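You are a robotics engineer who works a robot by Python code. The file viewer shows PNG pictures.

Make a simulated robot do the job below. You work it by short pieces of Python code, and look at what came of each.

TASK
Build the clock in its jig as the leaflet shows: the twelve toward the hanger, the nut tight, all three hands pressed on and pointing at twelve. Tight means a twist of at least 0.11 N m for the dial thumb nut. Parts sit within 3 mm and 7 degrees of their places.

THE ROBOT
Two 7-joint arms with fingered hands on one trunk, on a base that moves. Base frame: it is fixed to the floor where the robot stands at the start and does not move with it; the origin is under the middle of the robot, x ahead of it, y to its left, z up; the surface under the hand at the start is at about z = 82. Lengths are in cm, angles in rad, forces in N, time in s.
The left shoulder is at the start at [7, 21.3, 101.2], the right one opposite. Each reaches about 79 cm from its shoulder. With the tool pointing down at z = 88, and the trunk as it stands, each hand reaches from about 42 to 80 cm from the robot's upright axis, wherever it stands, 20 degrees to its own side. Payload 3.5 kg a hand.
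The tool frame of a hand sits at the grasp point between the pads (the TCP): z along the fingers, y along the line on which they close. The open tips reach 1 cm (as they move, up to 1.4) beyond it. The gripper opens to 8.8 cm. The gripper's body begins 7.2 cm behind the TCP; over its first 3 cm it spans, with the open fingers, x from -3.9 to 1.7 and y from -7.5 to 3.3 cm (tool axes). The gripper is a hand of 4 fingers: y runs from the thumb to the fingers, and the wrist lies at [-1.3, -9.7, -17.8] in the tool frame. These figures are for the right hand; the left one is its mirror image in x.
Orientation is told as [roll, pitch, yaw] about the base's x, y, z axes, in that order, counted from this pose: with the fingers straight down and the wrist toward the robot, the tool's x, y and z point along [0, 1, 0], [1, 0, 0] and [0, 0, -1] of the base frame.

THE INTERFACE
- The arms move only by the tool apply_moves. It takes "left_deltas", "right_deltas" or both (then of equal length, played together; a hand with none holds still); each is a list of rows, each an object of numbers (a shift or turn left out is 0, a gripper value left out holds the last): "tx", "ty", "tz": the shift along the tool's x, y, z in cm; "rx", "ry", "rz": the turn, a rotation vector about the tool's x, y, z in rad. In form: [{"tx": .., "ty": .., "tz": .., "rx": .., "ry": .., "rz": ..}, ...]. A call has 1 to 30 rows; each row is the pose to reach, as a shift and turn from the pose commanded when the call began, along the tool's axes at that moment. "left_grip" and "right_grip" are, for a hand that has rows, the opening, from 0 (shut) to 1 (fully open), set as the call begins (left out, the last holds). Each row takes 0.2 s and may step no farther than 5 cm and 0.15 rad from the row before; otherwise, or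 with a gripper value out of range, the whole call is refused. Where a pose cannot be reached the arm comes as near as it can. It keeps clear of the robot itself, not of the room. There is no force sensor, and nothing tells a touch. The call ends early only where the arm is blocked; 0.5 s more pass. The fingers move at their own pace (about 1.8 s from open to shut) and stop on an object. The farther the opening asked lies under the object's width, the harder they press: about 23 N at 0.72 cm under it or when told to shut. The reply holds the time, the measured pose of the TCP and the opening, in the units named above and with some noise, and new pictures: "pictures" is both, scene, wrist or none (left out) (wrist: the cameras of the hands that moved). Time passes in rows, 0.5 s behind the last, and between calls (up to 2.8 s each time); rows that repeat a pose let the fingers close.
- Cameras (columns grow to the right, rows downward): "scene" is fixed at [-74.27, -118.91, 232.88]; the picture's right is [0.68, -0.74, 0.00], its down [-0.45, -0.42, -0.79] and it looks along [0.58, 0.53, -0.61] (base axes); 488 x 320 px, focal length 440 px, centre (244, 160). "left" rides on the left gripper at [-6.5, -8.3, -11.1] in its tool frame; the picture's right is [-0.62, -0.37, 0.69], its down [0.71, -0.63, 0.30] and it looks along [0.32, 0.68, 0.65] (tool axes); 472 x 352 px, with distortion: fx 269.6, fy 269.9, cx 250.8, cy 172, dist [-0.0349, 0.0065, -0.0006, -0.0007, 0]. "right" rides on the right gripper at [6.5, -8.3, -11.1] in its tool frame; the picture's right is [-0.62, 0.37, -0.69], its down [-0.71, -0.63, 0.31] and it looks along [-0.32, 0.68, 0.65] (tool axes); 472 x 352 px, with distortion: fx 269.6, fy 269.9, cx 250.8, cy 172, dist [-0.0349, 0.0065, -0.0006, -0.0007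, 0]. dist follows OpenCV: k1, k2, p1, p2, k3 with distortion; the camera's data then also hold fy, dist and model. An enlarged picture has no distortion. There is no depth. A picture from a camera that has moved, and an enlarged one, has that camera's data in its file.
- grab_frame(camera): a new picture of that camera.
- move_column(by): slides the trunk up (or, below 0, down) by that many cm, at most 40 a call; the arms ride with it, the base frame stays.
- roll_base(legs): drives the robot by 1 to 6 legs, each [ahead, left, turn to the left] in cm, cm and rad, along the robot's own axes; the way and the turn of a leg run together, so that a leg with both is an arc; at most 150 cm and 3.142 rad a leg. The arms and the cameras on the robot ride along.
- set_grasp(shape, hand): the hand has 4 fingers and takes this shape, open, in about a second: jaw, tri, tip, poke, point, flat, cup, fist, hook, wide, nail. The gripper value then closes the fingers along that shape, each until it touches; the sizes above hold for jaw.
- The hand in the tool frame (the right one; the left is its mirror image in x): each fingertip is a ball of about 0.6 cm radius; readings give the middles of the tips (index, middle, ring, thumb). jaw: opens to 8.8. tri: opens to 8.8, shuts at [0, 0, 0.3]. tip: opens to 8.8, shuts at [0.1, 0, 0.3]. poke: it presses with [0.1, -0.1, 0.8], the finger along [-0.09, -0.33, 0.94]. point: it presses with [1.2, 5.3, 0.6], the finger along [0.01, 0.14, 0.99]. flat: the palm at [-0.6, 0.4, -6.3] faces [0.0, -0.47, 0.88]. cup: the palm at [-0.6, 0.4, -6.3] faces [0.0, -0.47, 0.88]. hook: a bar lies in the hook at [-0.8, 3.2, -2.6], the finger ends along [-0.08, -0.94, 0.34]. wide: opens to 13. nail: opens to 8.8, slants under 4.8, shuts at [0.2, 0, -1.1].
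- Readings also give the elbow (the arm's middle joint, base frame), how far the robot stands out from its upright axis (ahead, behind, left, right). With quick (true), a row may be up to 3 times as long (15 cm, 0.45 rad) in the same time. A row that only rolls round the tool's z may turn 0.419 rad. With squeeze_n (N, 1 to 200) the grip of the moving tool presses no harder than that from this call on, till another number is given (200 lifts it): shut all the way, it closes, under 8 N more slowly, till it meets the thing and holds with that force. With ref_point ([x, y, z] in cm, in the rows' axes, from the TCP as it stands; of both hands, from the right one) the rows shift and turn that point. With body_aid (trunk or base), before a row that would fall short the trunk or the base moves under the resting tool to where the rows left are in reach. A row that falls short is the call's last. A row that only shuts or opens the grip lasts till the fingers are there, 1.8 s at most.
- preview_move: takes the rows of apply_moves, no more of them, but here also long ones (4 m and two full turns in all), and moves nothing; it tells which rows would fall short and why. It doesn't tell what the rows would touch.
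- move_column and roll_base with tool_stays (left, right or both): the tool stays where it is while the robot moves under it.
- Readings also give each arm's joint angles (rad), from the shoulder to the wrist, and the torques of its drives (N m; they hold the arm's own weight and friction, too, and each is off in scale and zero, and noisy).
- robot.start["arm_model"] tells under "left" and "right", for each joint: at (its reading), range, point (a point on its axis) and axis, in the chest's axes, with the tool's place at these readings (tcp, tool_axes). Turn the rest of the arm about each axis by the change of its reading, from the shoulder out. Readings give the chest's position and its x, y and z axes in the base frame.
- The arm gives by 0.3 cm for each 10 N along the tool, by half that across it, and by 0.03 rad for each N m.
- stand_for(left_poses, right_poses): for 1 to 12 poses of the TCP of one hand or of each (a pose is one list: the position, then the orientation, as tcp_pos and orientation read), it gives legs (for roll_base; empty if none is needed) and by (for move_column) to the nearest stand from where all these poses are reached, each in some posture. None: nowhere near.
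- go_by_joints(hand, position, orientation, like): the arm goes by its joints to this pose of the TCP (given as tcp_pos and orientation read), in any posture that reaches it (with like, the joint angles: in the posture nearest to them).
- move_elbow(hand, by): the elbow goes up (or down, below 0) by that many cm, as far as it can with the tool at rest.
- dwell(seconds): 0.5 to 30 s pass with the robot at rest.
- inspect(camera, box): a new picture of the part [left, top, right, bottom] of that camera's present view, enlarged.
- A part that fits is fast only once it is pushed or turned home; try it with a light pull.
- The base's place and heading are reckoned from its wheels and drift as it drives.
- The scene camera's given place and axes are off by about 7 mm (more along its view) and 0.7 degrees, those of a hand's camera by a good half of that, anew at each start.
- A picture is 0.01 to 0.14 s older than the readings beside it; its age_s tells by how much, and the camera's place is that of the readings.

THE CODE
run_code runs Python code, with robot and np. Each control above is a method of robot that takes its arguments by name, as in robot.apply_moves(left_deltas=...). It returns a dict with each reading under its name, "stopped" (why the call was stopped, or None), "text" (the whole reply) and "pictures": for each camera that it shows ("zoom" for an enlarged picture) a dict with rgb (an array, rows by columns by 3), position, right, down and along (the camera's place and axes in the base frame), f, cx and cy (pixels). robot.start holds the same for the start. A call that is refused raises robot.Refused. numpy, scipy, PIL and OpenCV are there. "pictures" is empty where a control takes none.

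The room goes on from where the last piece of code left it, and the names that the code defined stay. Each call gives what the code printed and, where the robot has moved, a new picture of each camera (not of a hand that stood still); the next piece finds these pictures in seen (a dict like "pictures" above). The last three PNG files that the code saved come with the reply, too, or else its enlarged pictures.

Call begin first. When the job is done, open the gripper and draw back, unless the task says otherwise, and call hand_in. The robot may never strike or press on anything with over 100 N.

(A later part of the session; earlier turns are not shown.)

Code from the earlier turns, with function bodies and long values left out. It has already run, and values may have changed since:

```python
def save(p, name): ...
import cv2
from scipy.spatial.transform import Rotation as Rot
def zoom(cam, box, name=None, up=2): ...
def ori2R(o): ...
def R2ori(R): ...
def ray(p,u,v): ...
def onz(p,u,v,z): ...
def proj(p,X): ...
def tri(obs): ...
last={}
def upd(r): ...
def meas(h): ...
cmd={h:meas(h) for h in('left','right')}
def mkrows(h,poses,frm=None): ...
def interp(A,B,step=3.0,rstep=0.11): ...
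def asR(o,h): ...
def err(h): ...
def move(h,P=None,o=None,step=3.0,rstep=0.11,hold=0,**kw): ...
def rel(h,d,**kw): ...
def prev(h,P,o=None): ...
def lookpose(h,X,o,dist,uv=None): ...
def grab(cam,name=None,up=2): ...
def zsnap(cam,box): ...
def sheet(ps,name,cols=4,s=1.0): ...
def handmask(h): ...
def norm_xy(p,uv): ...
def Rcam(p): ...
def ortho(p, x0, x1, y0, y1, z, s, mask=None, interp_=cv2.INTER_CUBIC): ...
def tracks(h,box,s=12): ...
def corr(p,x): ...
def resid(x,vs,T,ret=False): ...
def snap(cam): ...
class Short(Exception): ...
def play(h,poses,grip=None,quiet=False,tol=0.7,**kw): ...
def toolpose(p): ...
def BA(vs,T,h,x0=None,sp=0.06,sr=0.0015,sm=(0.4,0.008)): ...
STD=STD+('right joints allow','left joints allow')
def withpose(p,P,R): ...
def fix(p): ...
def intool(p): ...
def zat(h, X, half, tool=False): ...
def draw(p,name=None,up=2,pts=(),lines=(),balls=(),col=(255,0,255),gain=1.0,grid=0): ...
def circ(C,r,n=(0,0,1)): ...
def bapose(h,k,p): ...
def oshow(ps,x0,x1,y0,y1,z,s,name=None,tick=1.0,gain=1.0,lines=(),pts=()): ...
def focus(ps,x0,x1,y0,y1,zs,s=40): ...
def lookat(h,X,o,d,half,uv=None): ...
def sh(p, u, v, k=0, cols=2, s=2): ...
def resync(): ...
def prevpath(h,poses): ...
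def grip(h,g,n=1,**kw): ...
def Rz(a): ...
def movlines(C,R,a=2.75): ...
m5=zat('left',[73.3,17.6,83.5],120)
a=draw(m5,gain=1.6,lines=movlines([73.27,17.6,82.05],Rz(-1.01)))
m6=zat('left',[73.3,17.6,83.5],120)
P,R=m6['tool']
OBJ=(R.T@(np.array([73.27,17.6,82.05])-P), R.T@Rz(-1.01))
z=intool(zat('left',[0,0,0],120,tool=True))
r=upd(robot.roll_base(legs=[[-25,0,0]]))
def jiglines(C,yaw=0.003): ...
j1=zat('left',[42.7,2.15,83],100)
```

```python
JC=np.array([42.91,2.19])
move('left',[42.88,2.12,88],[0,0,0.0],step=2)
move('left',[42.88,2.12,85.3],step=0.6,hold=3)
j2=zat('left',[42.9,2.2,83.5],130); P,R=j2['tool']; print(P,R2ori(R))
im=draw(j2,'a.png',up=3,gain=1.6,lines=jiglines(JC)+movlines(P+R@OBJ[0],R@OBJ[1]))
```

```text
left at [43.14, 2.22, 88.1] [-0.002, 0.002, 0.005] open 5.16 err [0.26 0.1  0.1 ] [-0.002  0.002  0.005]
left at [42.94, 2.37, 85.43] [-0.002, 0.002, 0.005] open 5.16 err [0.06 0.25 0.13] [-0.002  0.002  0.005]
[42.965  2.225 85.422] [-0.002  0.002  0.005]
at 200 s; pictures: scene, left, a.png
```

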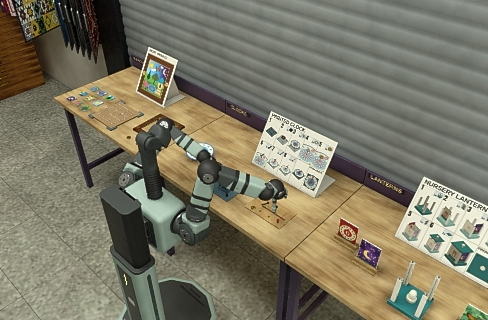

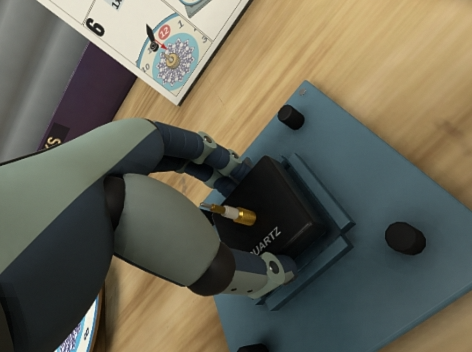

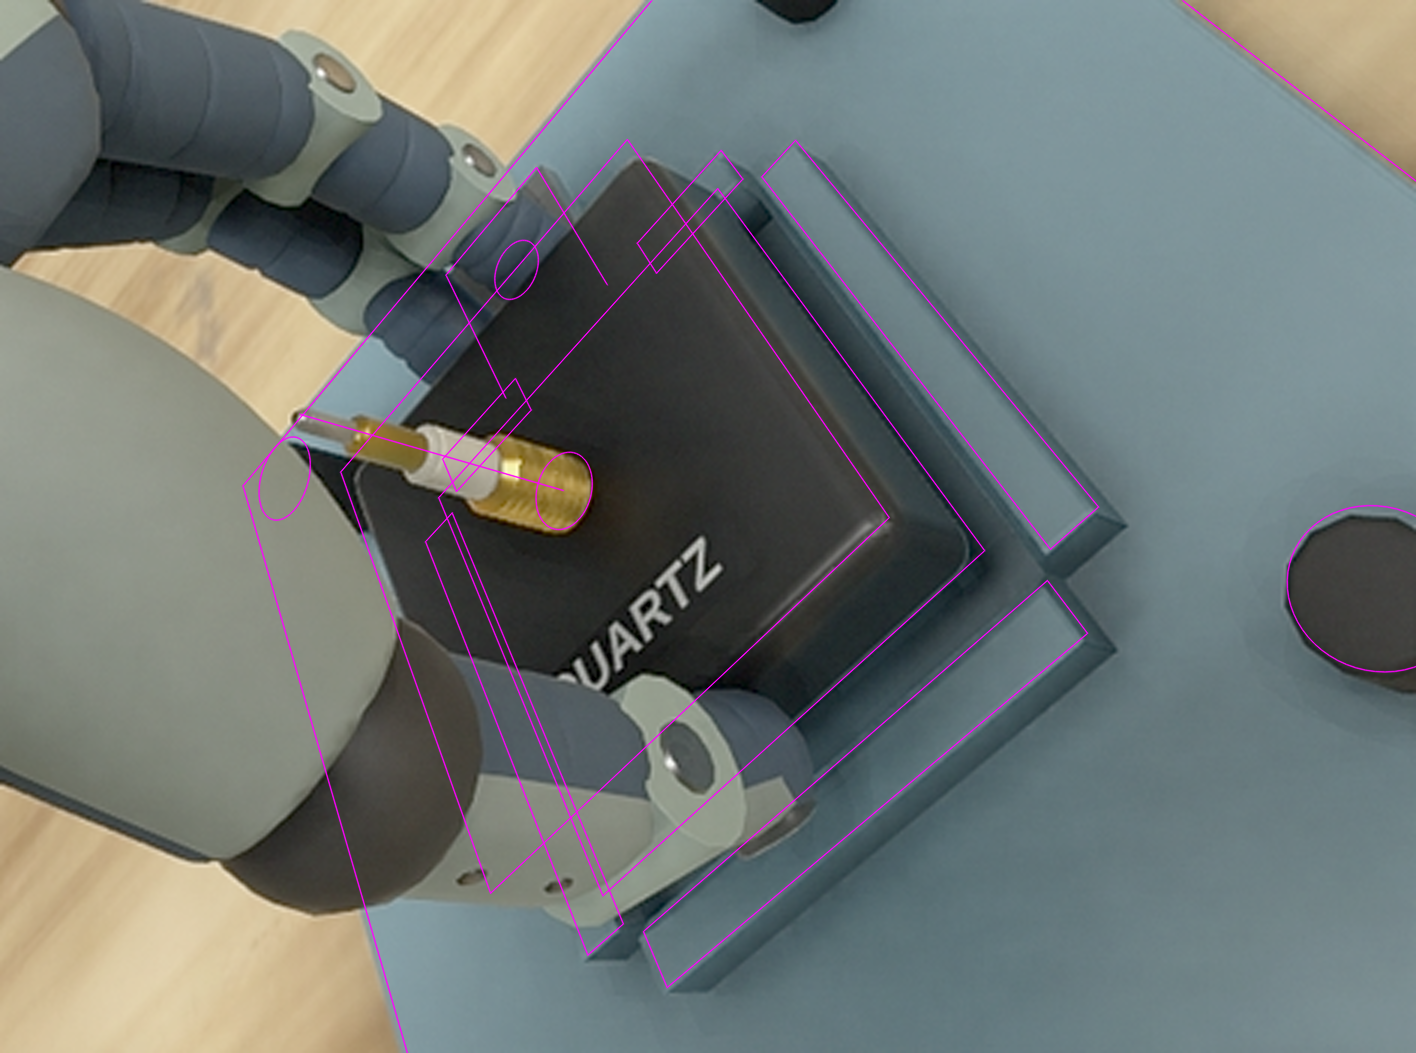

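```python
move('left',[42.80,2.04,85.3],hold=1,quiet=True)
move('left',[42.80,2.04,84.33],step=0.2,hold=2)
j3=zat('left',[42.9,2.2,83.5],130); a=draw(j3,gain=1.6,lines=jiglines(JC)+movlines([*JC,82.65],Rz(0.003)))
grip('left',0.78,2)
move('left',[42.80,2.04,90],step=0.8,hold=1)
j4=zat('left',[42.9,2.2,83.5],100); b=draw(j4,gain=1.6,lines=jiglines(JC)+movlines([*JC,82.65],Rz(0.003)))
sheet([a,b],'a.png',cols=2)
```

```text
left at [42.98, 2.06, 84.36] [-0.002, 0.004, 0.005] open 5.17 err [0.18 0.02 0.03] [-0.002  0.004  0.005]
left at [43.03, 2.09, 90.06] [-0.002, 0.002, 0.005] open 7.08 err [0.23 0.05 0.06] [-0.002  0.002  0.005]
at 206 s; pictures: scene, left, a.png
```

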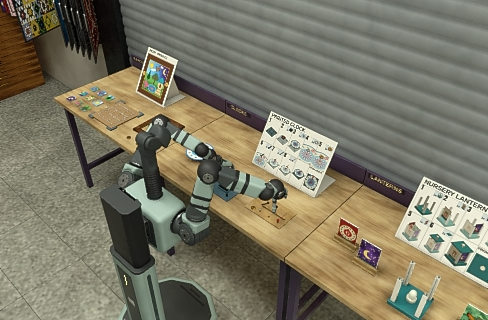

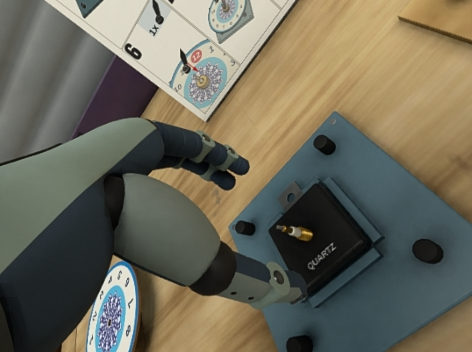

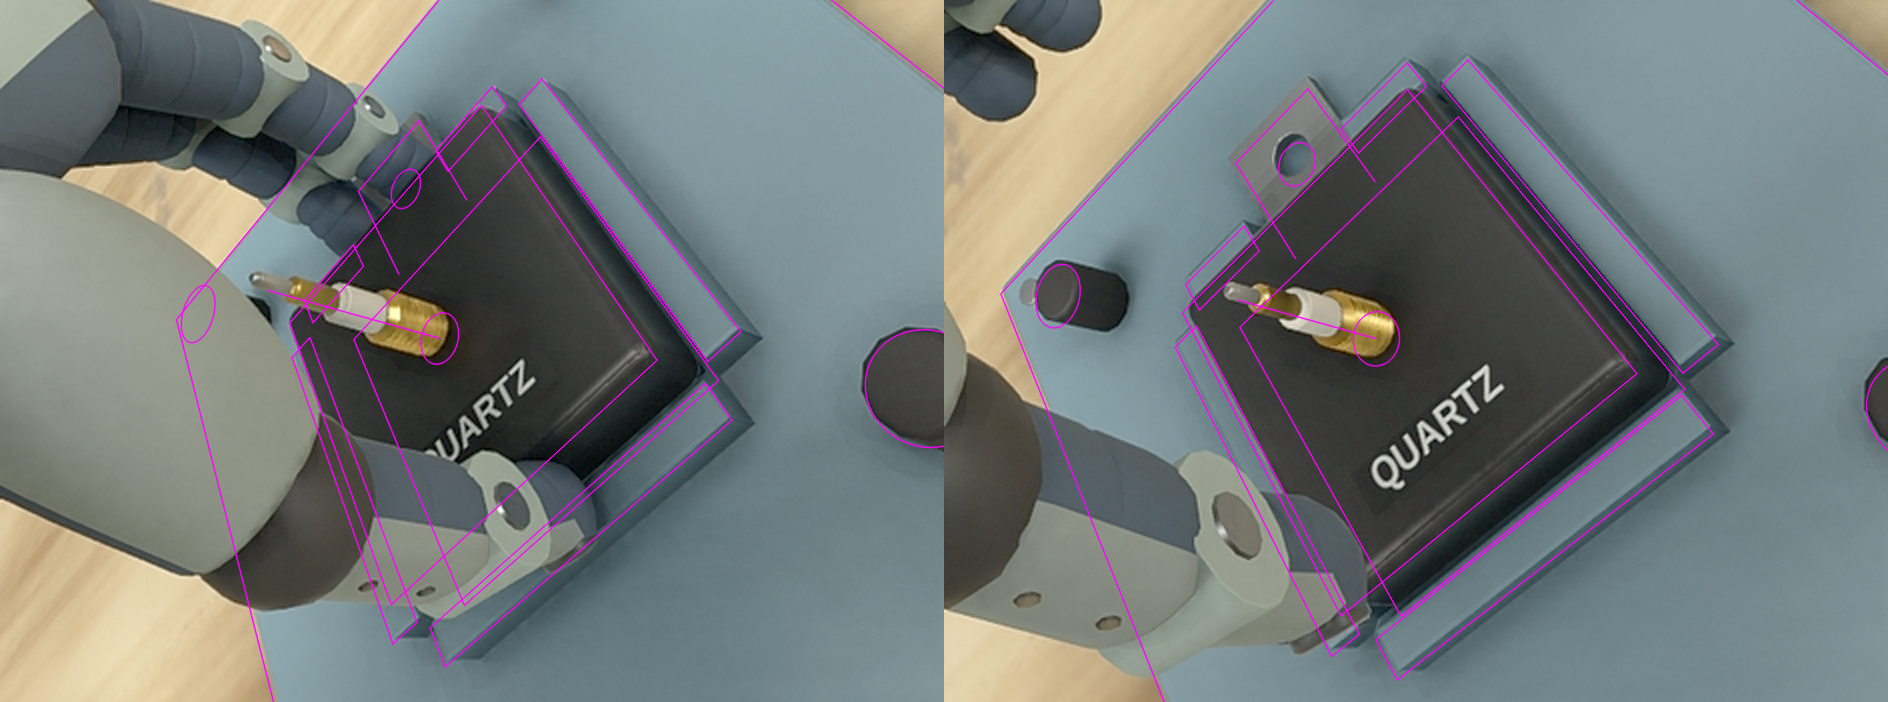

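```python
upd(robot.set_grasp(shape='jaw',hand='left'))
SH=np.array([42.95,2.19,86])
move('left',[42.8,4,96],step=2)
o=[0,-0.1,-1.0]; P=lookpose('left',SH,o,22,(350,100)); print(P)
o2=[0,-0.1,1.0]; P2=lookpose('right',SH,o2,22,(150,100)); print(P2)
o=[0,-0.3,-0.3]; P=lookpose('left',SH,o,24,(350,100)); print(P)
o2=[0,-0.3,0.5]; P2=lookpose('right',SH,o2,24,(150,100)); print(P2)
```

```text
left at [42.9, 4.15, 96.0] [-0.002, 0.002, 0.005] open 8.77 err [0.1  0.15 0.  ] [-0.002  0.002  0.005]
[46.521 12.351 90.855]
[46.699 -7.787 90.758]
[36.775 13.174 90.495]
[39.344 -9.722 90.456]
at 208 s; pictures: scene, left
```

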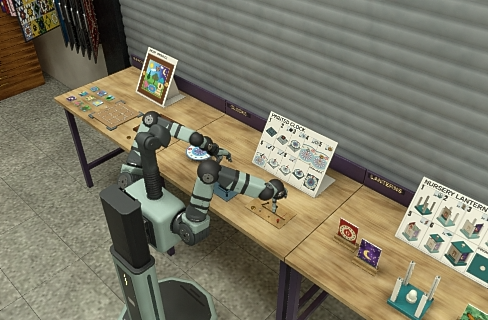

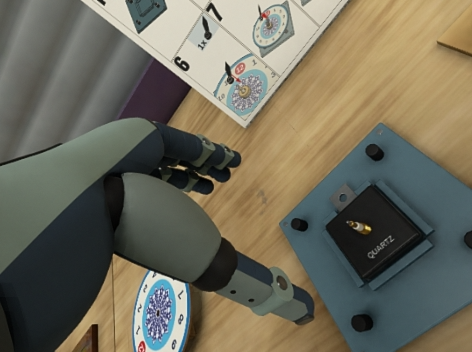

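```python
o=[0,-0.35,-1.0]; P=lookpose('left',SH,o,27,(350,110)); print(P)
o2=[0,-0.35,0.7]; P2=lookpose('right',SH,o2,27,(150,110)); print(P2)
if prevpath('left',[(P,o)]): move('left',P,o,step=2,hold=2)
if prevpath('right',[(P2+[0,0,6],o2),(P2,o2)]): move('right',P2+[0,0,6],o2,step=2); move('right',P2,o2,step=2,hold=2)
a=zat('left',SH,40); b=zat('right',SH,40)
def axismarks(C,zs,r=0.0):
    return [circ([C[0],C[1],z],r) for z in zs]
sheet([draw(a,gain=1.5),draw(b,gain=1.5)],'a.png',cols=2); sa,sb=a,b
```

```text
[43.6   16.52  92.043]
[ 39.595 -11.565  92.03 ]
every row is in reach
left at [43.7, 16.54, 92.15] [0.001, -0.355, -0.997] open 8.77 err [0.1   0.02  0.107] [-0.004 -0.003  0.003]
every row is in reach
right at [39.32, -11.43, 97.98] [-0.002, -0.353, 0.703] open 8.76 err [-0.275  0.135 -0.05 ] [ 0.001 -0.004  0.002]
right at [39.46, -11.46, 91.92] [-0.002, -0.353, 0.703] open 8.76 err [-0.135  0.105 -0.11 ] [ 0.001 -0.004  0.002]
at 217 s; pictures: scene, right, left, a.png
```

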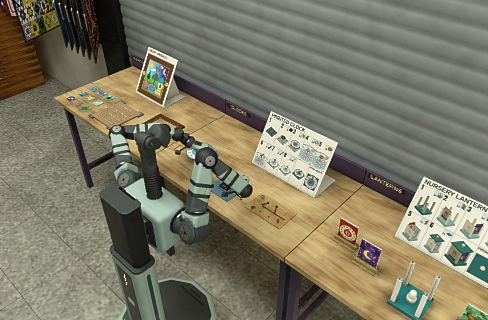

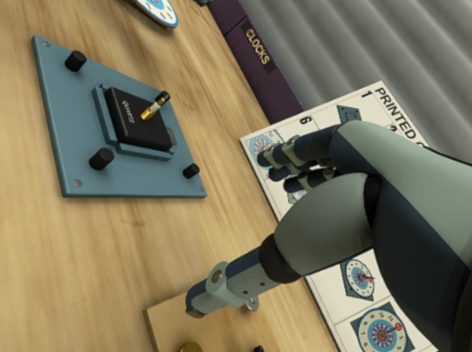

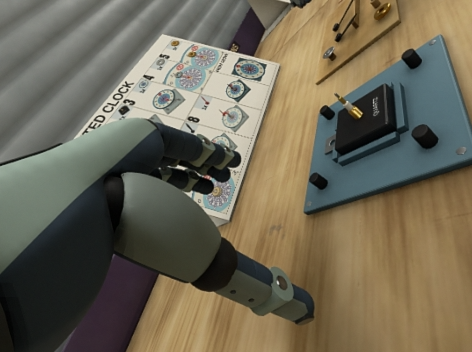

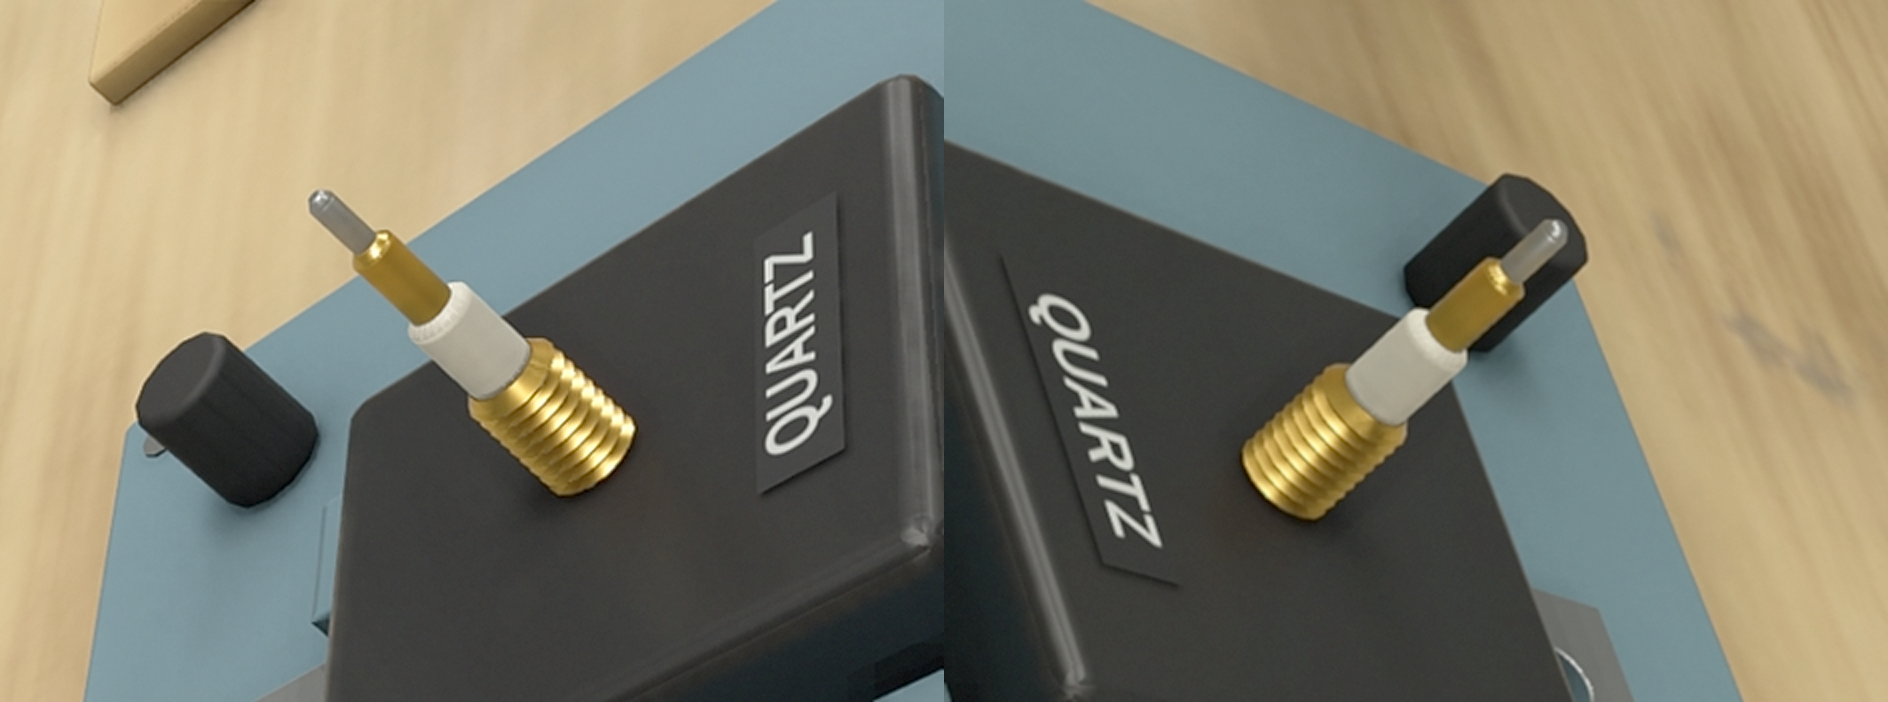

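```python
tip,e=tri([sh(sa,320,198,0),sh(sb,1555,228,1)]); print(tip,e)
base,e=tri([sh(sa,592,452,0),sh(sb,1284,480,1)]); print(base,e)
def side(p,C,w,z0,z1,s,gain=1.4,tick=0.5,lines=(),d=None):
    # upright plane through C facing the camera; returns picture and the plane's right direction
    C=np.array([C[0],C[1],0.]);
    if d is None:
        d=C-p['position']; d[2]=0
    d=np.array(d,float); d/=np.linalg.norm(d); rt=np.array([d[1],-d[0],0])
    H=int((z1-z0)*s); W=int(2*w*s); vv,uu=np.mgrid[0:H,0:W]
    X=C+((uu/s-w)[...,None]*rt); X[...,2]=z1-vv/s
    uv=proj(p,X.reshape(-1,3)).reshape(H,W,2).astype(np.float32)
    im=cv2.remap(np.asarray(p['rgb']).astype(np.uint8),uv[...,0],uv[...,1],cv2.INTER_CUBIC)
    im=(255*(im/255.)**(1/gain)).astype(np.uint8)
    for z in np.arange(np.ceil(z0/tick)*tick,z1,tick):
        v=int(round((z1-z)*s)); cv2.putText(im,'%g'%round(z,2),(2,v+4),0,0.4,(255,0,0),1,cv2.LINE_AA)
        for a in np.arange(-np.floor(w/tick)*tick,w,tick):
            cv2.drawMarker(im,(int(round((a+w)*s)),v),(255,0,0),cv2.MARKER_CROSS,7 if abs(a)<1e-6 else 3,1)
    cv2.putText(im,'right=(%.2f,%.2f)'%(rt[0],rt[1]),(50,14),0,0.45,(0,0,255),1,cv2.LINE_AA)
    for Ls in lines:
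        Ls=np.array(Ls); o=p['position']; t=((C-o)@d)/((Ls-o)@d); Y=o+(Ls-o)*t[:,None]
        cv2.polylines(im,[np.round(np.stack([((Y-C)@rt+w)*s,(z1-Y[:,2])*s],1)*16).astype(np.int32)],False,(255,0,255),1,cv2.LINE_AA,4)
    return im
sheet([side(p,tip,1.5,83.5,88.2,200) for p in(sa,sb)],'a.png',cols=2)
```

```text
[42.872  2.17  87.831] [0.019, 0.019]
[42.868  2.144 84.481] [0.015, 0.015]
at 217 s; pictures: a.png
```

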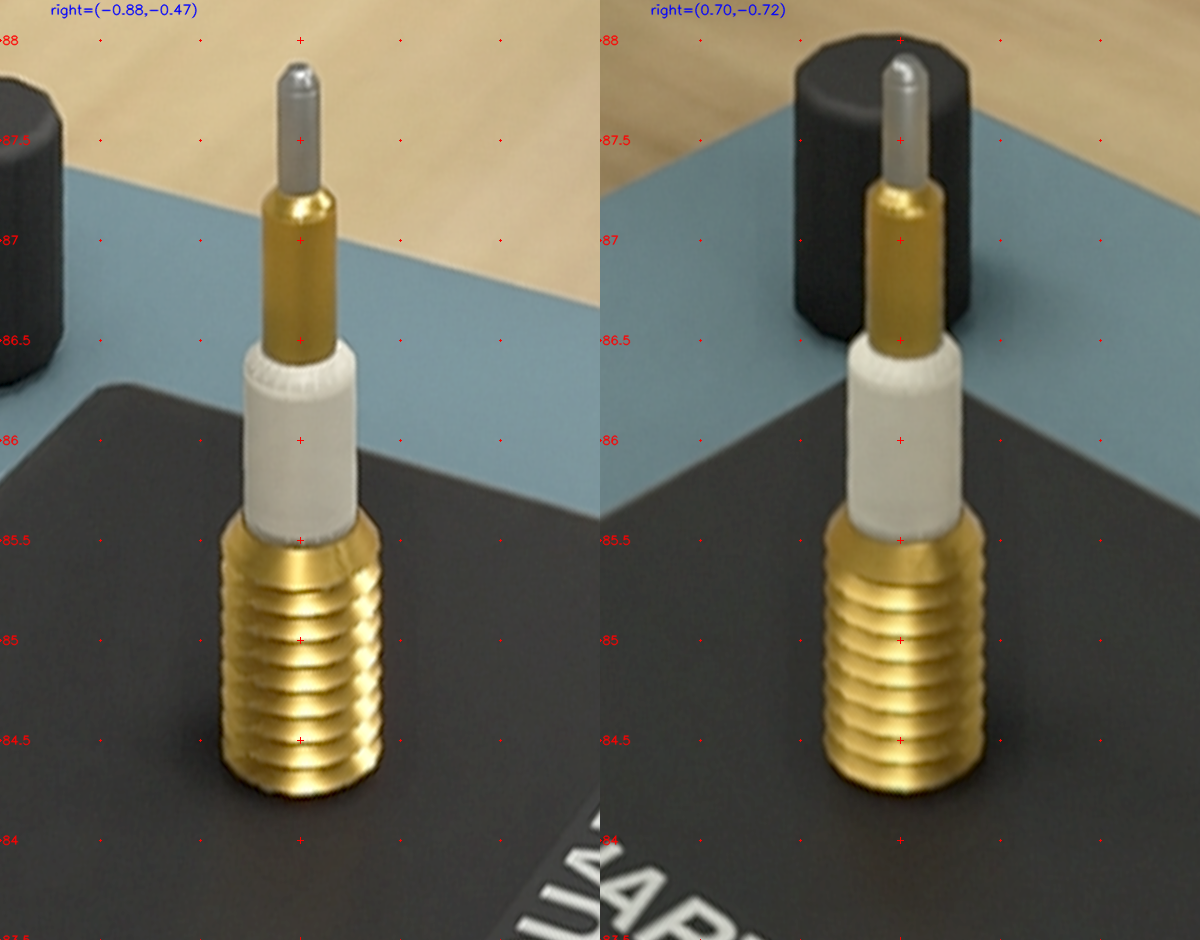

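```python
a=zat('left',[42.9,2.2,83.5],100); b=zat('right',[42.9,2.2,83.5],100)
Ls=jiglines([42.87,2.16])+movlines([42.87,2.16,82.65],Rz(0.003))
draw(a,'a.png',up=3,gain=1.5,lines=Ls); draw(b,'b.png',up=3,gain=1.5,lines=Ls);
```

```text
at 217 s; pictures: a.png, b.png
```

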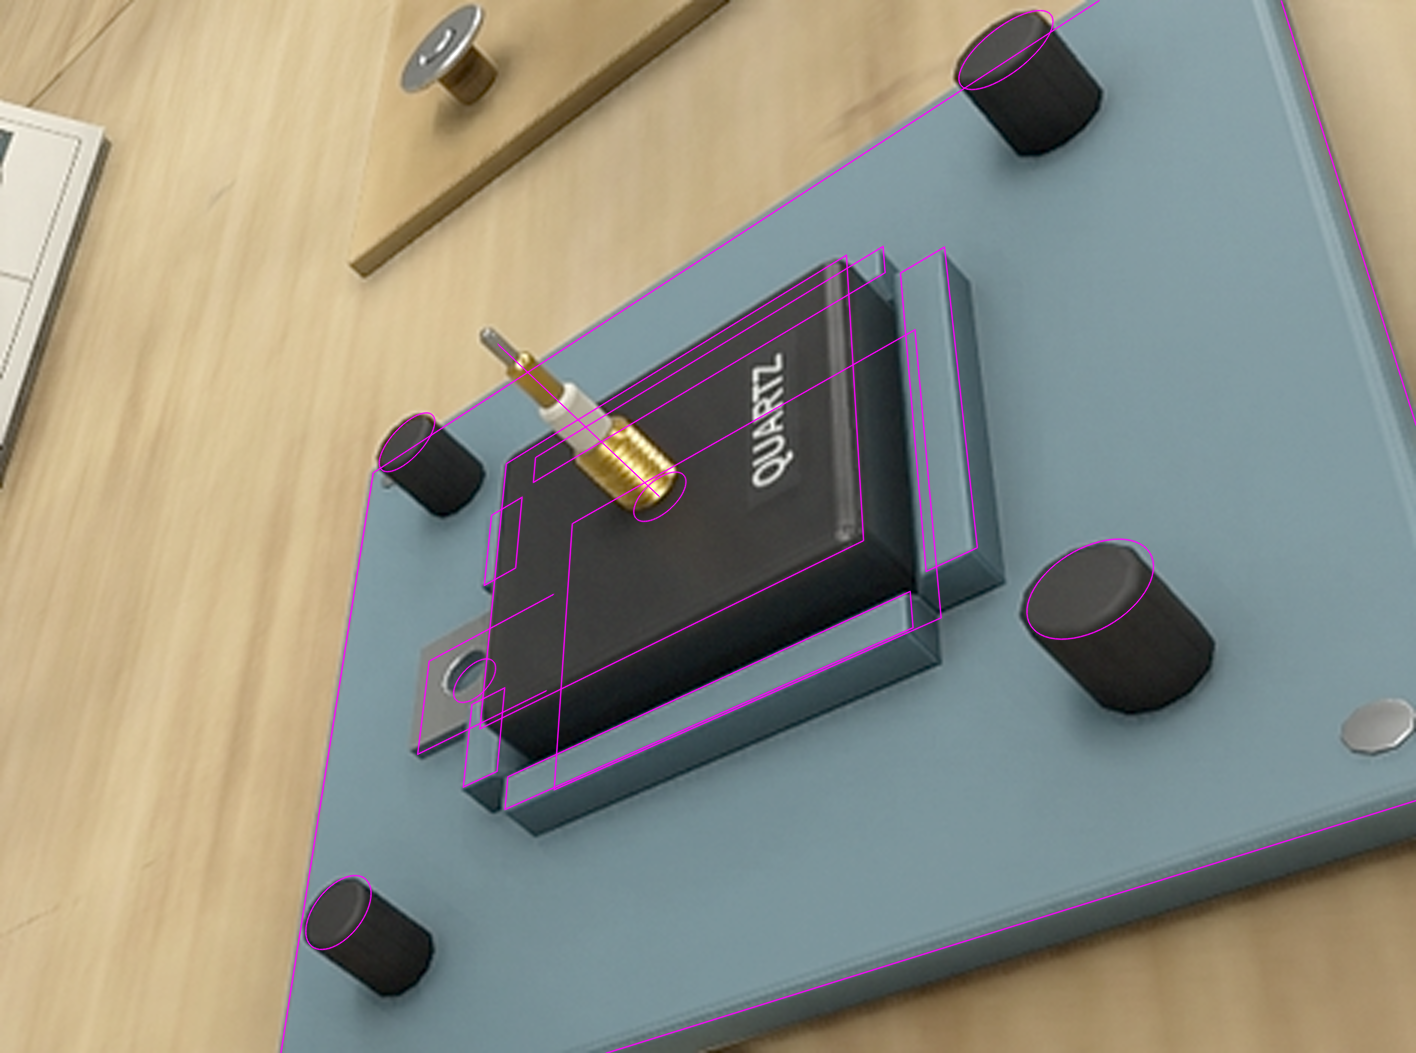

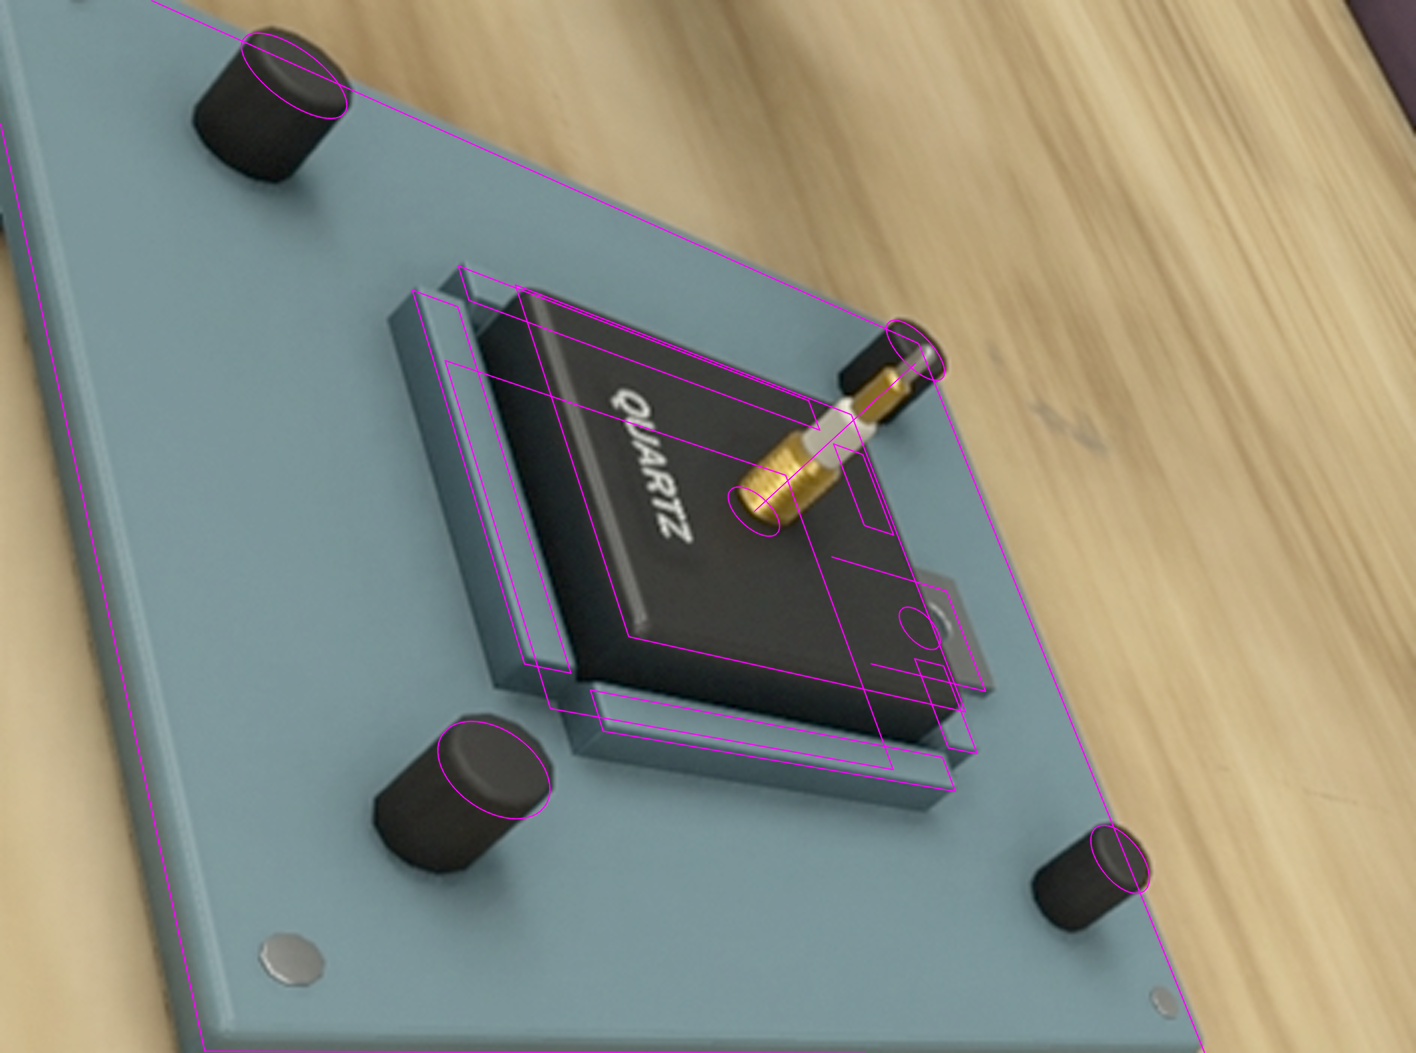

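```python
def px(p,u,v,up=3): return (p,(u+0.5)/up-0.5,(v+0.5)/up-0.5)
for nm,ua,ub in (('Q',(768,472),(630,403)),('Z',(769,367),(675,528)),('post--',(1003,47),(497,762)),('post-+',(1087,586),(298,70)),('post+-',(405,440),(1121,855)),('wall corner',(945,250),(526,662)),('wall corner2',(977,549),(416,290))):
    print(nm,tri([px(a,*ua),px(b,*ub)]))
ha=zat('left',[47,2.2,83],40); hb=zat('right',[47,2.2,83],40)
sheet([draw(ha,gain=1.6),draw(hb,gain=1.6)],'a.png',cols=2)
```

```text
Q (array([41.122,  3.178, 84.485]), [0.012, 0.012])
Z (array([41.113,  1.141, 84.499]), [0.019, 0.019])
post-- (array([37.872, -2.812, 84.324]), [0.003, 0.003])
post-+ (array([37.847,  7.171, 84.32 ]), [0.013, 0.013])
post+- (array([47.858, -2.797, 84.309]), [0.002, 0.002])
wall corner (array([39.26 , -0.664, 83.483]), [0.02, 0.02])
wall corner2 (array([39.249,  5.01 , 83.499]), [0.024, 0.024])
at 217 s; pictures: a.png
```

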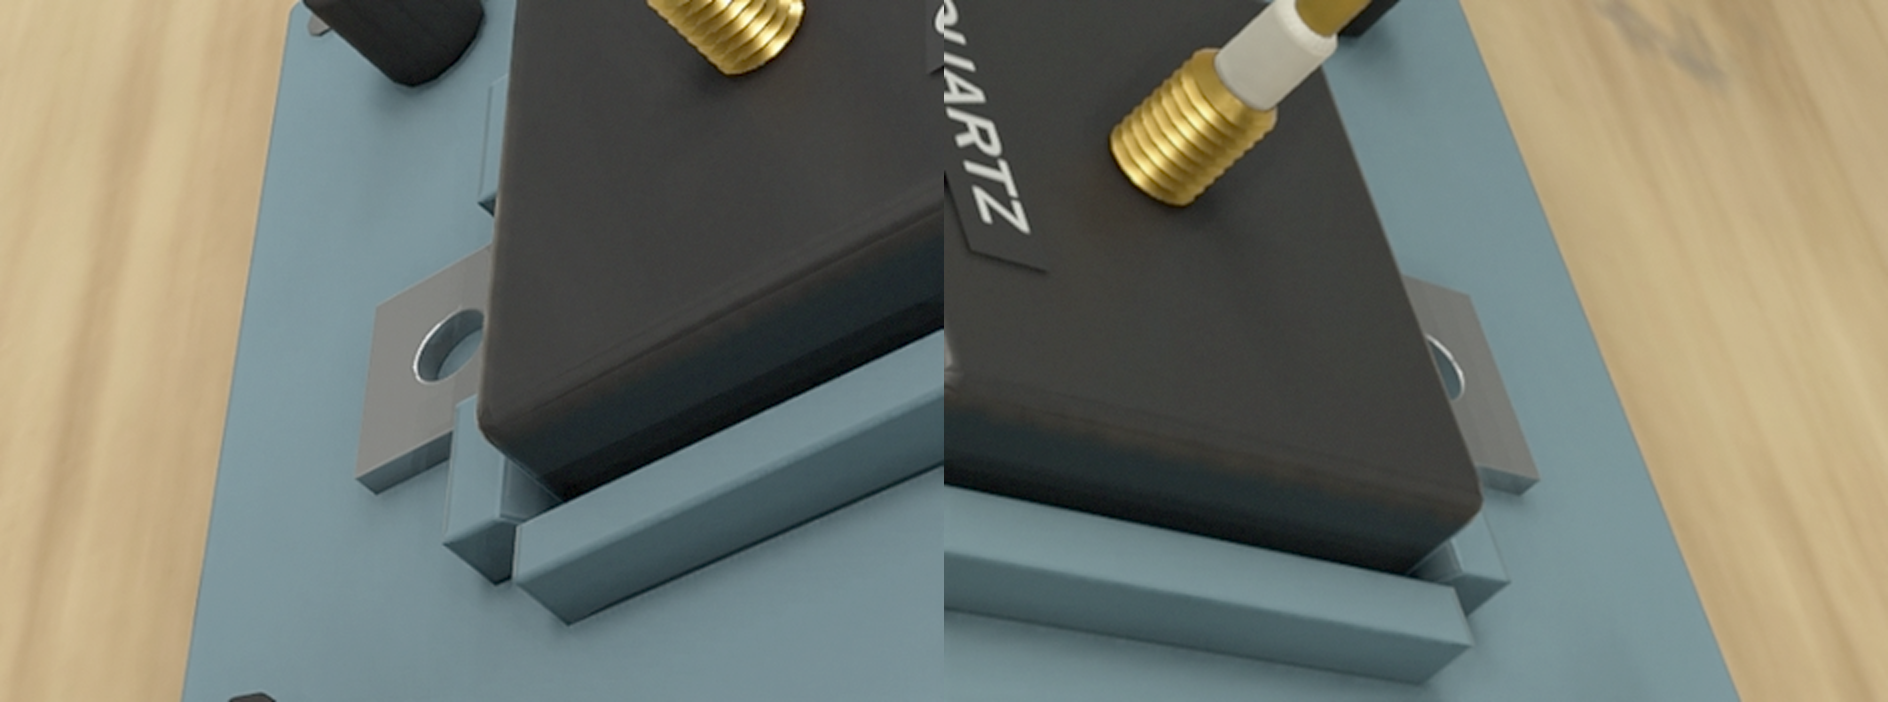

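```python
c1,e=tri([sh(ha,356,478,0),sh(hb,1470,294,1)]); print(c1,e)
c2,e=tri([sh(ha,376,306,0),sh(hb,1539,480,1)]); print(c2,e)
def zon(o,C):
    o_,d=ray(*o); t=((np.array(C[:2])-o_[:2])@d[:2])/(d[:2]@d[:2]); return o_+t*d
print('hanger bottom',zon(sh(ha,376,493,0),c1),zon(sh(hb,1522,494,1),c2))
w=onz(*sh(ha,513,581,0),83.49); print('wall top',w,'foot',zon(sh(ha,569,625,0),w))
```

```text
[48.05   3.254 83.122] [0.033, 0.033]
[48.057  1.061 83.11 ] [0.008, 0.008]
hanger bottom [48.034  3.241 82.818] [48.06   1.056 82.873]
wall top [45.738  5.825 83.49 ] foot [45.735  5.822 82.788]
at 217 s; pictures: none, as the robot has not moved
```

```python
SHAFT=np.array([42.87,2.16])
def play2(pl,pr,quiet=False,tol=0.7,**kw):
    assert len(pl)==len(pr)
    for i in range(0,len(pl),30):
        a,b=pl[i:i+30],pr[i:i+30]
        r=upd(robot.apply_moves(left_deltas=mkrows('left',a),right_deltas=mkrows('right',b),**kw)); kw.pop('left_grip',None); kw.pop('right_grip',None)
        cmd['left']=(np.array(a[-1][0],float),a[-1][1]); cmd['right']=(np.array(b[-1][0],float),b[-1][1])
        extra=[l for l in r['text'].split('\n') if l.strip() and not l.startswith(STD)]
        if extra: print('MSG:',extra)
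        if r['stopped'] or any(np.linalg.norm(err(h)[0])>tol for h in cmd) or any('short' in l or 'out of reach' in l for l in extra):
            print('PROBLEM',r['stopped'],[err(h) for h in cmd]); resync(); raise Short()
    if not quiet:
        for h in('left','right'): e=err(h); print(h,'at',last[h+'_tcp_pos'],last[h+'_orientation'],'err',e[0],e[1],'tips',last[h+'_fingertips'][0],last[h+'_fingertips'][3])
    return r
def move2(A,B,step=2.0,rstep=0.1,hold=0,**kw):
    A=(np.array(A[0],float),asR(A[1],'left')); B=(np.array(B[0],float),asR(B[1],'right'))
    n=max(len(interp(cmd['left'],A,step,rstep)),len(interp(cmd['right'],B,step,rstep)))
    def ip(S,E):
        rv=Rot.from_matrix(S[1].T@E[1]).as_rotvec(); return [(S[0]+(E[0]-S[0])*k/n,S[1]@Rot.from_rotvec(rv*k/n).as_matrix()) for k in list(range(1,n+1))+[n]*hold]
    return play2(ip(cmd['left'],A),ip(cmd['right'],B),**kw)
def rel2(dl,dr=None,**kw):
    dr=dl if dr is None else dr
    return move2((cmd['left'][0]+dl,None),(cmd['right'][0]+dr,None),**kw)
DC=np.array([52.85,33.22])
oL=[-0.35,0,0]; oR=[0.35,0,0]
rel('left',[0,0,6]); rel('right',[0,0,6])
upd(robot.set_grasp(shape='tip',hand='left')); upd(robot.set_grasp(shape='tip',hand='right'))
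move('left',[DC[0],DC[1]+9.5,95],oL,grip=0.5)
prevpath('right',[([45,0,98],oR),([DC[0],DC[1]-9.5,95],oR),([DC[0],DC[1]-8.2,84],oR),([DC[0],DC[1]-8.2,90],oR),([42.9,-6,90],oR),([42.9,-6,84.8],oR)])
prevpath('left',[([DC[0],DC[1]+8.2,84],oL),([DC[0],DC[1]+8.2,90],oL),([42.9,10.4,90],oL),([42.9,10.4,84.8],oL)])
```

```text
left at [43.67, 16.73, 98.06] [-0.001, -0.355, -0.997] open 8.77 err [0.07  0.21  0.017] [-0.005 -0.002  0.003]
right at [39.5, -11.74, 97.82] [-0.002, -0.351, 0.703] open 8.76 err [-0.095 -0.175 -0.21 ] [-0.001 -0.002  0.002]
left at [52.9, 43.0, 95.03] [-0.352, 0.003, -0.001] open 4.37 err [0.05 0.28 0.03] [-0.002  0.003 -0.001]
right hand would fall short: row 1, 2, 3, 4, 5 (row 1: the arm would meet the robot's body; short by 9.5 cm and 0.611 rad; another posture of the arm reaches the last pose; with body_aid the robot looks for a place from which the rows are in reach)
every row is in reach
at 223 s; pictures: scene, right, left
```

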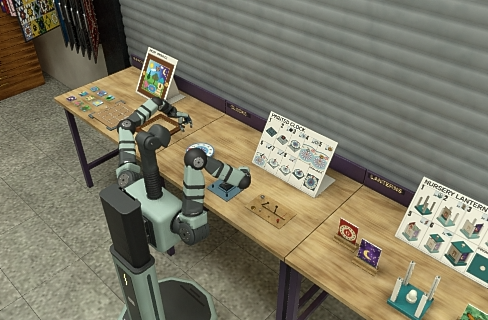

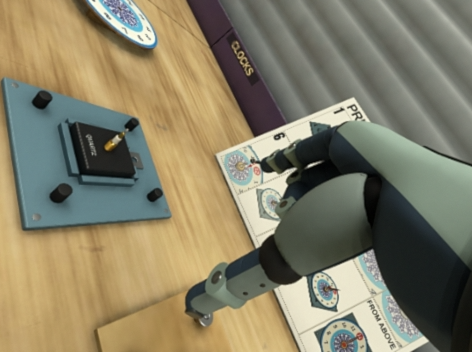

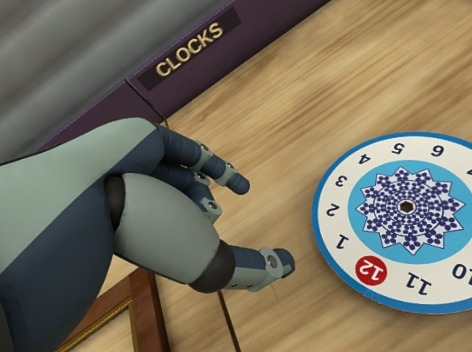

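```python
lp=[[DC[0],DC[1]+8.2,84,*oL],[DC[0],DC[1]+8.2,90,*oL],[42.9,10.4,90,*oL],[42.9,10.4,84.8,*oL]]
rp=[[DC[0],DC[1]-8.2,84,*oR],[DC[0],DC[1]-8.2,90,*oR],[42.9,-6,90,*oR],[42.9,-6,84.8,*oR]]
print(robot.stand_for(left_poses=[[float(x) for x in p] for p in lp],right_poses=[[float(x) for x in p] for p in rp])['text'])
AM=robot.start['arm_model']
def fk(h,q,chest=None):
    m=AM[h]; R=np.eye(3); t=np.zeros(3); pts=[]; axs=[]
    for i in range(7):
        a=R@np.array(m['axis'][i]); p=R@np.array(m['point'][i])+t; pts.append(p); axs.append(a)
        Ri=Rot.from_rotvec(a/np.linalg.norm(a)*(q[i]-m['at'][i])).as_matrix(); t=Ri@(t-p)+p; R=Ri@R
    P=R@np.array(m['tcp'])+t; Rt=R@np.array(m['tool_axes']).T
    c,A=chest if chest is not None else (np.array(last['chest position']),np.array(last['chest axes']).T)
    return A@P+c,A@Rt,np.array(pts)@A.T+c,np.array(axs)@A.T
for h in('left','right'):
    P,R,pts,axs=fk(h,last[h+'_joint angles']); print(h,last[h+'_joint angles'],P,R2ori(R),last[h+'_tcp_pos'],last[h+'_orientation']); print(pts)
```

```text
legs: [[7.5, 7.5, 0.0]]
by: 0.0
left [2.321, 0.929, 0.78, 1.03, 0.86, -0.667, -1.105] [52.705 42.974 95.302] [-0.355  0.001 -0.   ] [52.9, 43.0, 95.03] [-0.352, 0.003, -0.001]
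[[  0.839  14.658 101.211]
 [  0.813  21.408 101.201]
 [  4.664  28.519 104.796]
 [ 16.247  43.912 112.798]
 [ 38.008  47.76  116.064]
 [ 43.035  50.342 111.545]
 [ 46.339  48.821 107.427]]
right [2.904, -0.265, -0.492, 2.271, -1.129, 0.072, -0.586] [ 39.304 -11.648  98.109] [-0.004 -0.351  0.704] [39.59, -11.71, 97.75] [-0.002, -0.352, 0.704]
[[  0.961 -14.422 101.269]
 [  0.99  -21.172 101.287]
 [  2.997 -18.827 109.587]
 [ 10.24  -14.672 128.693]
 [ 24.204 -26.37  115.749]
 [ 28.474 -22.408 111.469]
 [ 32.008 -19.427 108.486]]
at 223 s; pictures: scene
```

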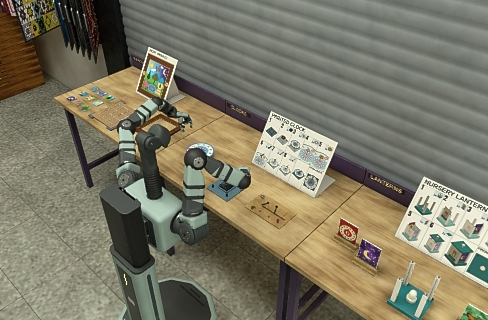

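```python
def fkc(h,q):
    m=AM[h]; R=np.eye(3); t=np.zeros(3); pts=np.zeros((7,3)); axs=np.zeros((7,3))
    for i in range(7):
        a=R@AX[h][i]; p=R@PT[h][i]+t; pts[i]=p; axs[i]=a
        th=q[i]-m['at'][i]; K=np.array([[0,-a[2],a[1]],[a[2],0,-a[0]],[-a[1],a[0],0]]); Ri=np.eye(3)+np.sin(th)*K+(1-np.cos(th))*K@K
        t=Ri@(t-p)+p; R=Ri@R
    return R@np.array(m['tcp'])+t,R@np.array(m['tool_axes']).T,pts,axs
AX={h:[np.array(a)/np.linalg.norm(a) for a in AM[h]['axis']] for h in AM}; PT={h:[np.array(a) for a in AM[h]['point']] for h in AM}
LIM={h:np.array(AM[h]['range']) for h in AM}
for h in LIM: LIM[h][1,0]=-0.15; LIM[h][5]=[-1.45,1.45]
def ik(h,P,R,chest,q0,it=60):
    P=np.array(P,float)-chest; q=np.array(q0,float); lo,hi=LIM[h].T
    for k in range(it):
        p,Rt,pts,axs=fkc(h,q); e=np.r_[(P-p)/30,Rot.from_matrix(R@Rt.T).as_rotvec()]
        J=np.vstack([np.cross(axs,p-pts).T/30,axs.T]); Ji=J.T@np.linalg.inv(J@J.T+1e-3*np.eye(6))
        g=np.exp(-(q-lo)/0.25)-np.exp(-(hi-q)/0.25)
        dq=Ji@e+((np.eye(7)-Ji@J)@g*0.3 if k<it-8 else 0); q=np.clip(q+dq*min(1,0.3/max(np.abs(dq).max(),1e-9)),lo,hi)
    p,Rt,pts,axs=fkc(h,q); e=np.r_[(P-p)/30,Rot.from_matrix(R@Rt.T).as_rotvec()]
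    mg=np.minimum(q-lo,hi-q).min()
    return q,(mg if np.linalg.norm(e)<0.01 else -np.linalg.norm(e)),pts[3]+chest
SEED={'left':[[2.3,0.7,0.8,1.3,0.8,-0.6,-0.8],[1.2,0.6,0.5,1.3,0,0,0],[1.6,1.0,1.2,1.4,0.8,0,0]]}
SEED['right']=[[q[0],q[1],-q[2],q[3],-q[4],q[5],q[6]] for q in SEED['left']]
def best(h,P,o,chest):
    rs=[ik(h,P,asR(o,h),chest,s,40) for s in SEED[h]]; rs=[r for r in rs if r[2][2]>95] or rs
    return max(rs,key=lambda r:r[1])
import time; t0=time.time()
for bx,by,bz in [(-6,0,101),(-6,16,101),(-12,16,101),(-6,16,113),(-6,16,125),(0,16,113),(-12,16,113)]:
    ch=np.array([bx,by,bz],float)
    print((bx,by,bz),'L',[round(best('left',p[:3],p[3:],ch)[1],2) for p in (lp[0],lp[3])],'R',[round(best('right',p[:3],p[3:],ch)[1],2) for p in (rp[0],rp[3])])
print(time.time()-t0)
```

```text
(-6, 0, 101) L [np.float64(0.81), np.float64(0.37)] R [np.float64(-0.73), np.float64(0.39)]
(-6, 16, 101) L [np.float64(0.84), np.float64(0.34)] R [np.float64(0.18), np.float64(0.29)]
(-12, 16, 101) L [np.float64(0.88), np.float64(0.34)] R [np.float64(0.05), np.float64(0.43)]
(-6, 16, 113) L [np.float64(0.96), np.float64(0.37)] R [np.float64(0.19), np.float64(0.47)]
(-6, 16, 125) L [np.float64(0.95), np.float64(0.4)] R [np.float64(0.14), np.float64(0.72)]
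(0, 16, 113) L [np.float64(0.69), np.float64(0.29)] R [np.float64(0.24), np.float64(0.25)]
(-12, 16, 113) L [np.float64(0.89), np.float64(0.36)] R [np.float64(0.05), np.float64(0.66)]
2.1543068885803223
at 223 s; pictures: none, as the robot has not moved
```

```python
upd(robot.move_column(by=15)); r=upd(robot.roll_base(legs=[[2.5,19,0]])); print(r['stopped'],last['robot x, y, heading'],last['chest position']); upd(robot.dwell(seconds=1)); resync()
print(cmd['left'][0],cmd['right'][0])
ch=np.array(last['chest position'])
for h,P,o in(('left',[DC[0],DC[1]+10,96],oL),('right',[DC[0],DC[1]-10,96],oR)):
    q,mg,el=best(h,P,o,ch); print(h,q,mg,el,last[h+'_joint angles'])
prevpath('right',[([DC[0],DC[1]-10,96],oR),([DC[0],DC[1]-8.2,84],oR),([DC[0],DC[1]-8.2,90],oR),([42.9,-6,90],oR),([42.9,-6,84.8],oR)])
prevpath('left',[([DC[0],DC[1]+10,96],oL),([DC[0],DC[1]+8.2,84],oL),([DC[0],DC[1]+8.2,90],oL),([42.9,10.4,90],oL),([42.9,10.4,84.8],oL)])
```

```text
None [-3.67, 18.71, 0.006] [-3.44, 19.04, 116.16]
[ 55.35  61.69 110.09] [ 41.96   6.96 112.81]
left [ 1.928  1.024  1.11   1.74   0.698  0.052 -0.728] 0.768392463741317 [ 19.995  63.922 121.212] [2.297, 0.937, 0.836, 1.019, 0.901, -0.644, -1.14]
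right [ 1.973  0.165  1.045  1.595  0.722  0.229 -0.005] 0.31541874157195915 [ 30.794  -4.898 126.579] [2.897, -0.276, -0.503, 2.272, -1.143, 0.077, -0.588]
every row is in reach
every row is in reach
at 228 s; pictures: scene, right, left
```

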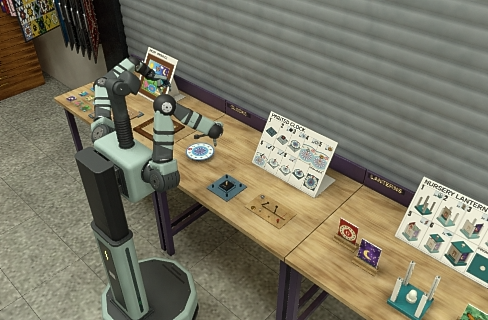

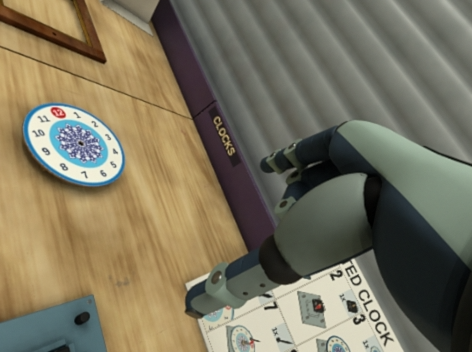

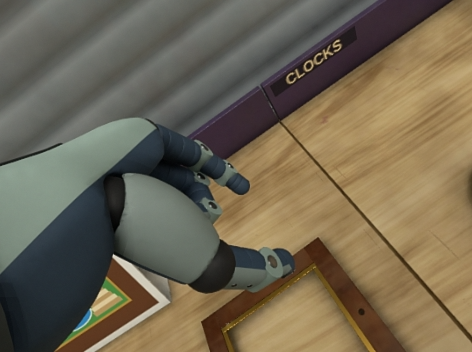

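```python
move2(([DC[0],DC[1]+10,98],oL),([DC[0],DC[1]-10,98],oR),step=2.5,right_grip=0.5)
move2(([42.9,10.6,93],oL),([42.9,-6.2,93],oR),step=2,hold=2)
print(last['left_joint angles'],last['right_joint angles'])
a=zat('left',[42.9,2.2,86],50); b=zat('right',[42.9,2.2,86],50)
sheet([draw(a,gain=1.4),draw(b,gain=1.4)],'a.png',cols=2)
```

```text
left at [52.82, 43.31, 97.7] [-0.352, 0.0, 0.001] err [-0.03  0.09 -0.3 ] [-0.002 -0.     0.001] tips [0.01, 2.81, 0.27] [0.0, -2.78, 0.31]
right at [52.64, 23.5, 98.02] [0.351, 0.004, -0.002] err [-0.21  0.28  0.02] [ 0.001  0.004 -0.002] tips [0.15, 2.83, 0.32] [0.05, -2.91, 0.21]
left at [42.83, 10.66, 92.95] [-0.349, 0.001, 0.001] err [-0.07  0.06 -0.05] [0.001 0.001 0.001] tips [0.01, 2.81, 0.27] [0.0, -2.78, 0.31]
right at [42.69, -5.97, 93.05] [0.353, 0.002, 0.0] err [-0.21  0.23  0.05] [ 0.003  0.002 -0.   ] tips [0.15, 2.83, 0.32] [0.05, -2.91, 0.21]
[1.925, 0.082, 1.168, 1.906, 0.958, 0.494, 0.323] [2.531, 0.492, -0.229, 2.19, -0.333, 0.215, -0.414]
at 236 s; pictures: scene, right, left, a.png
```

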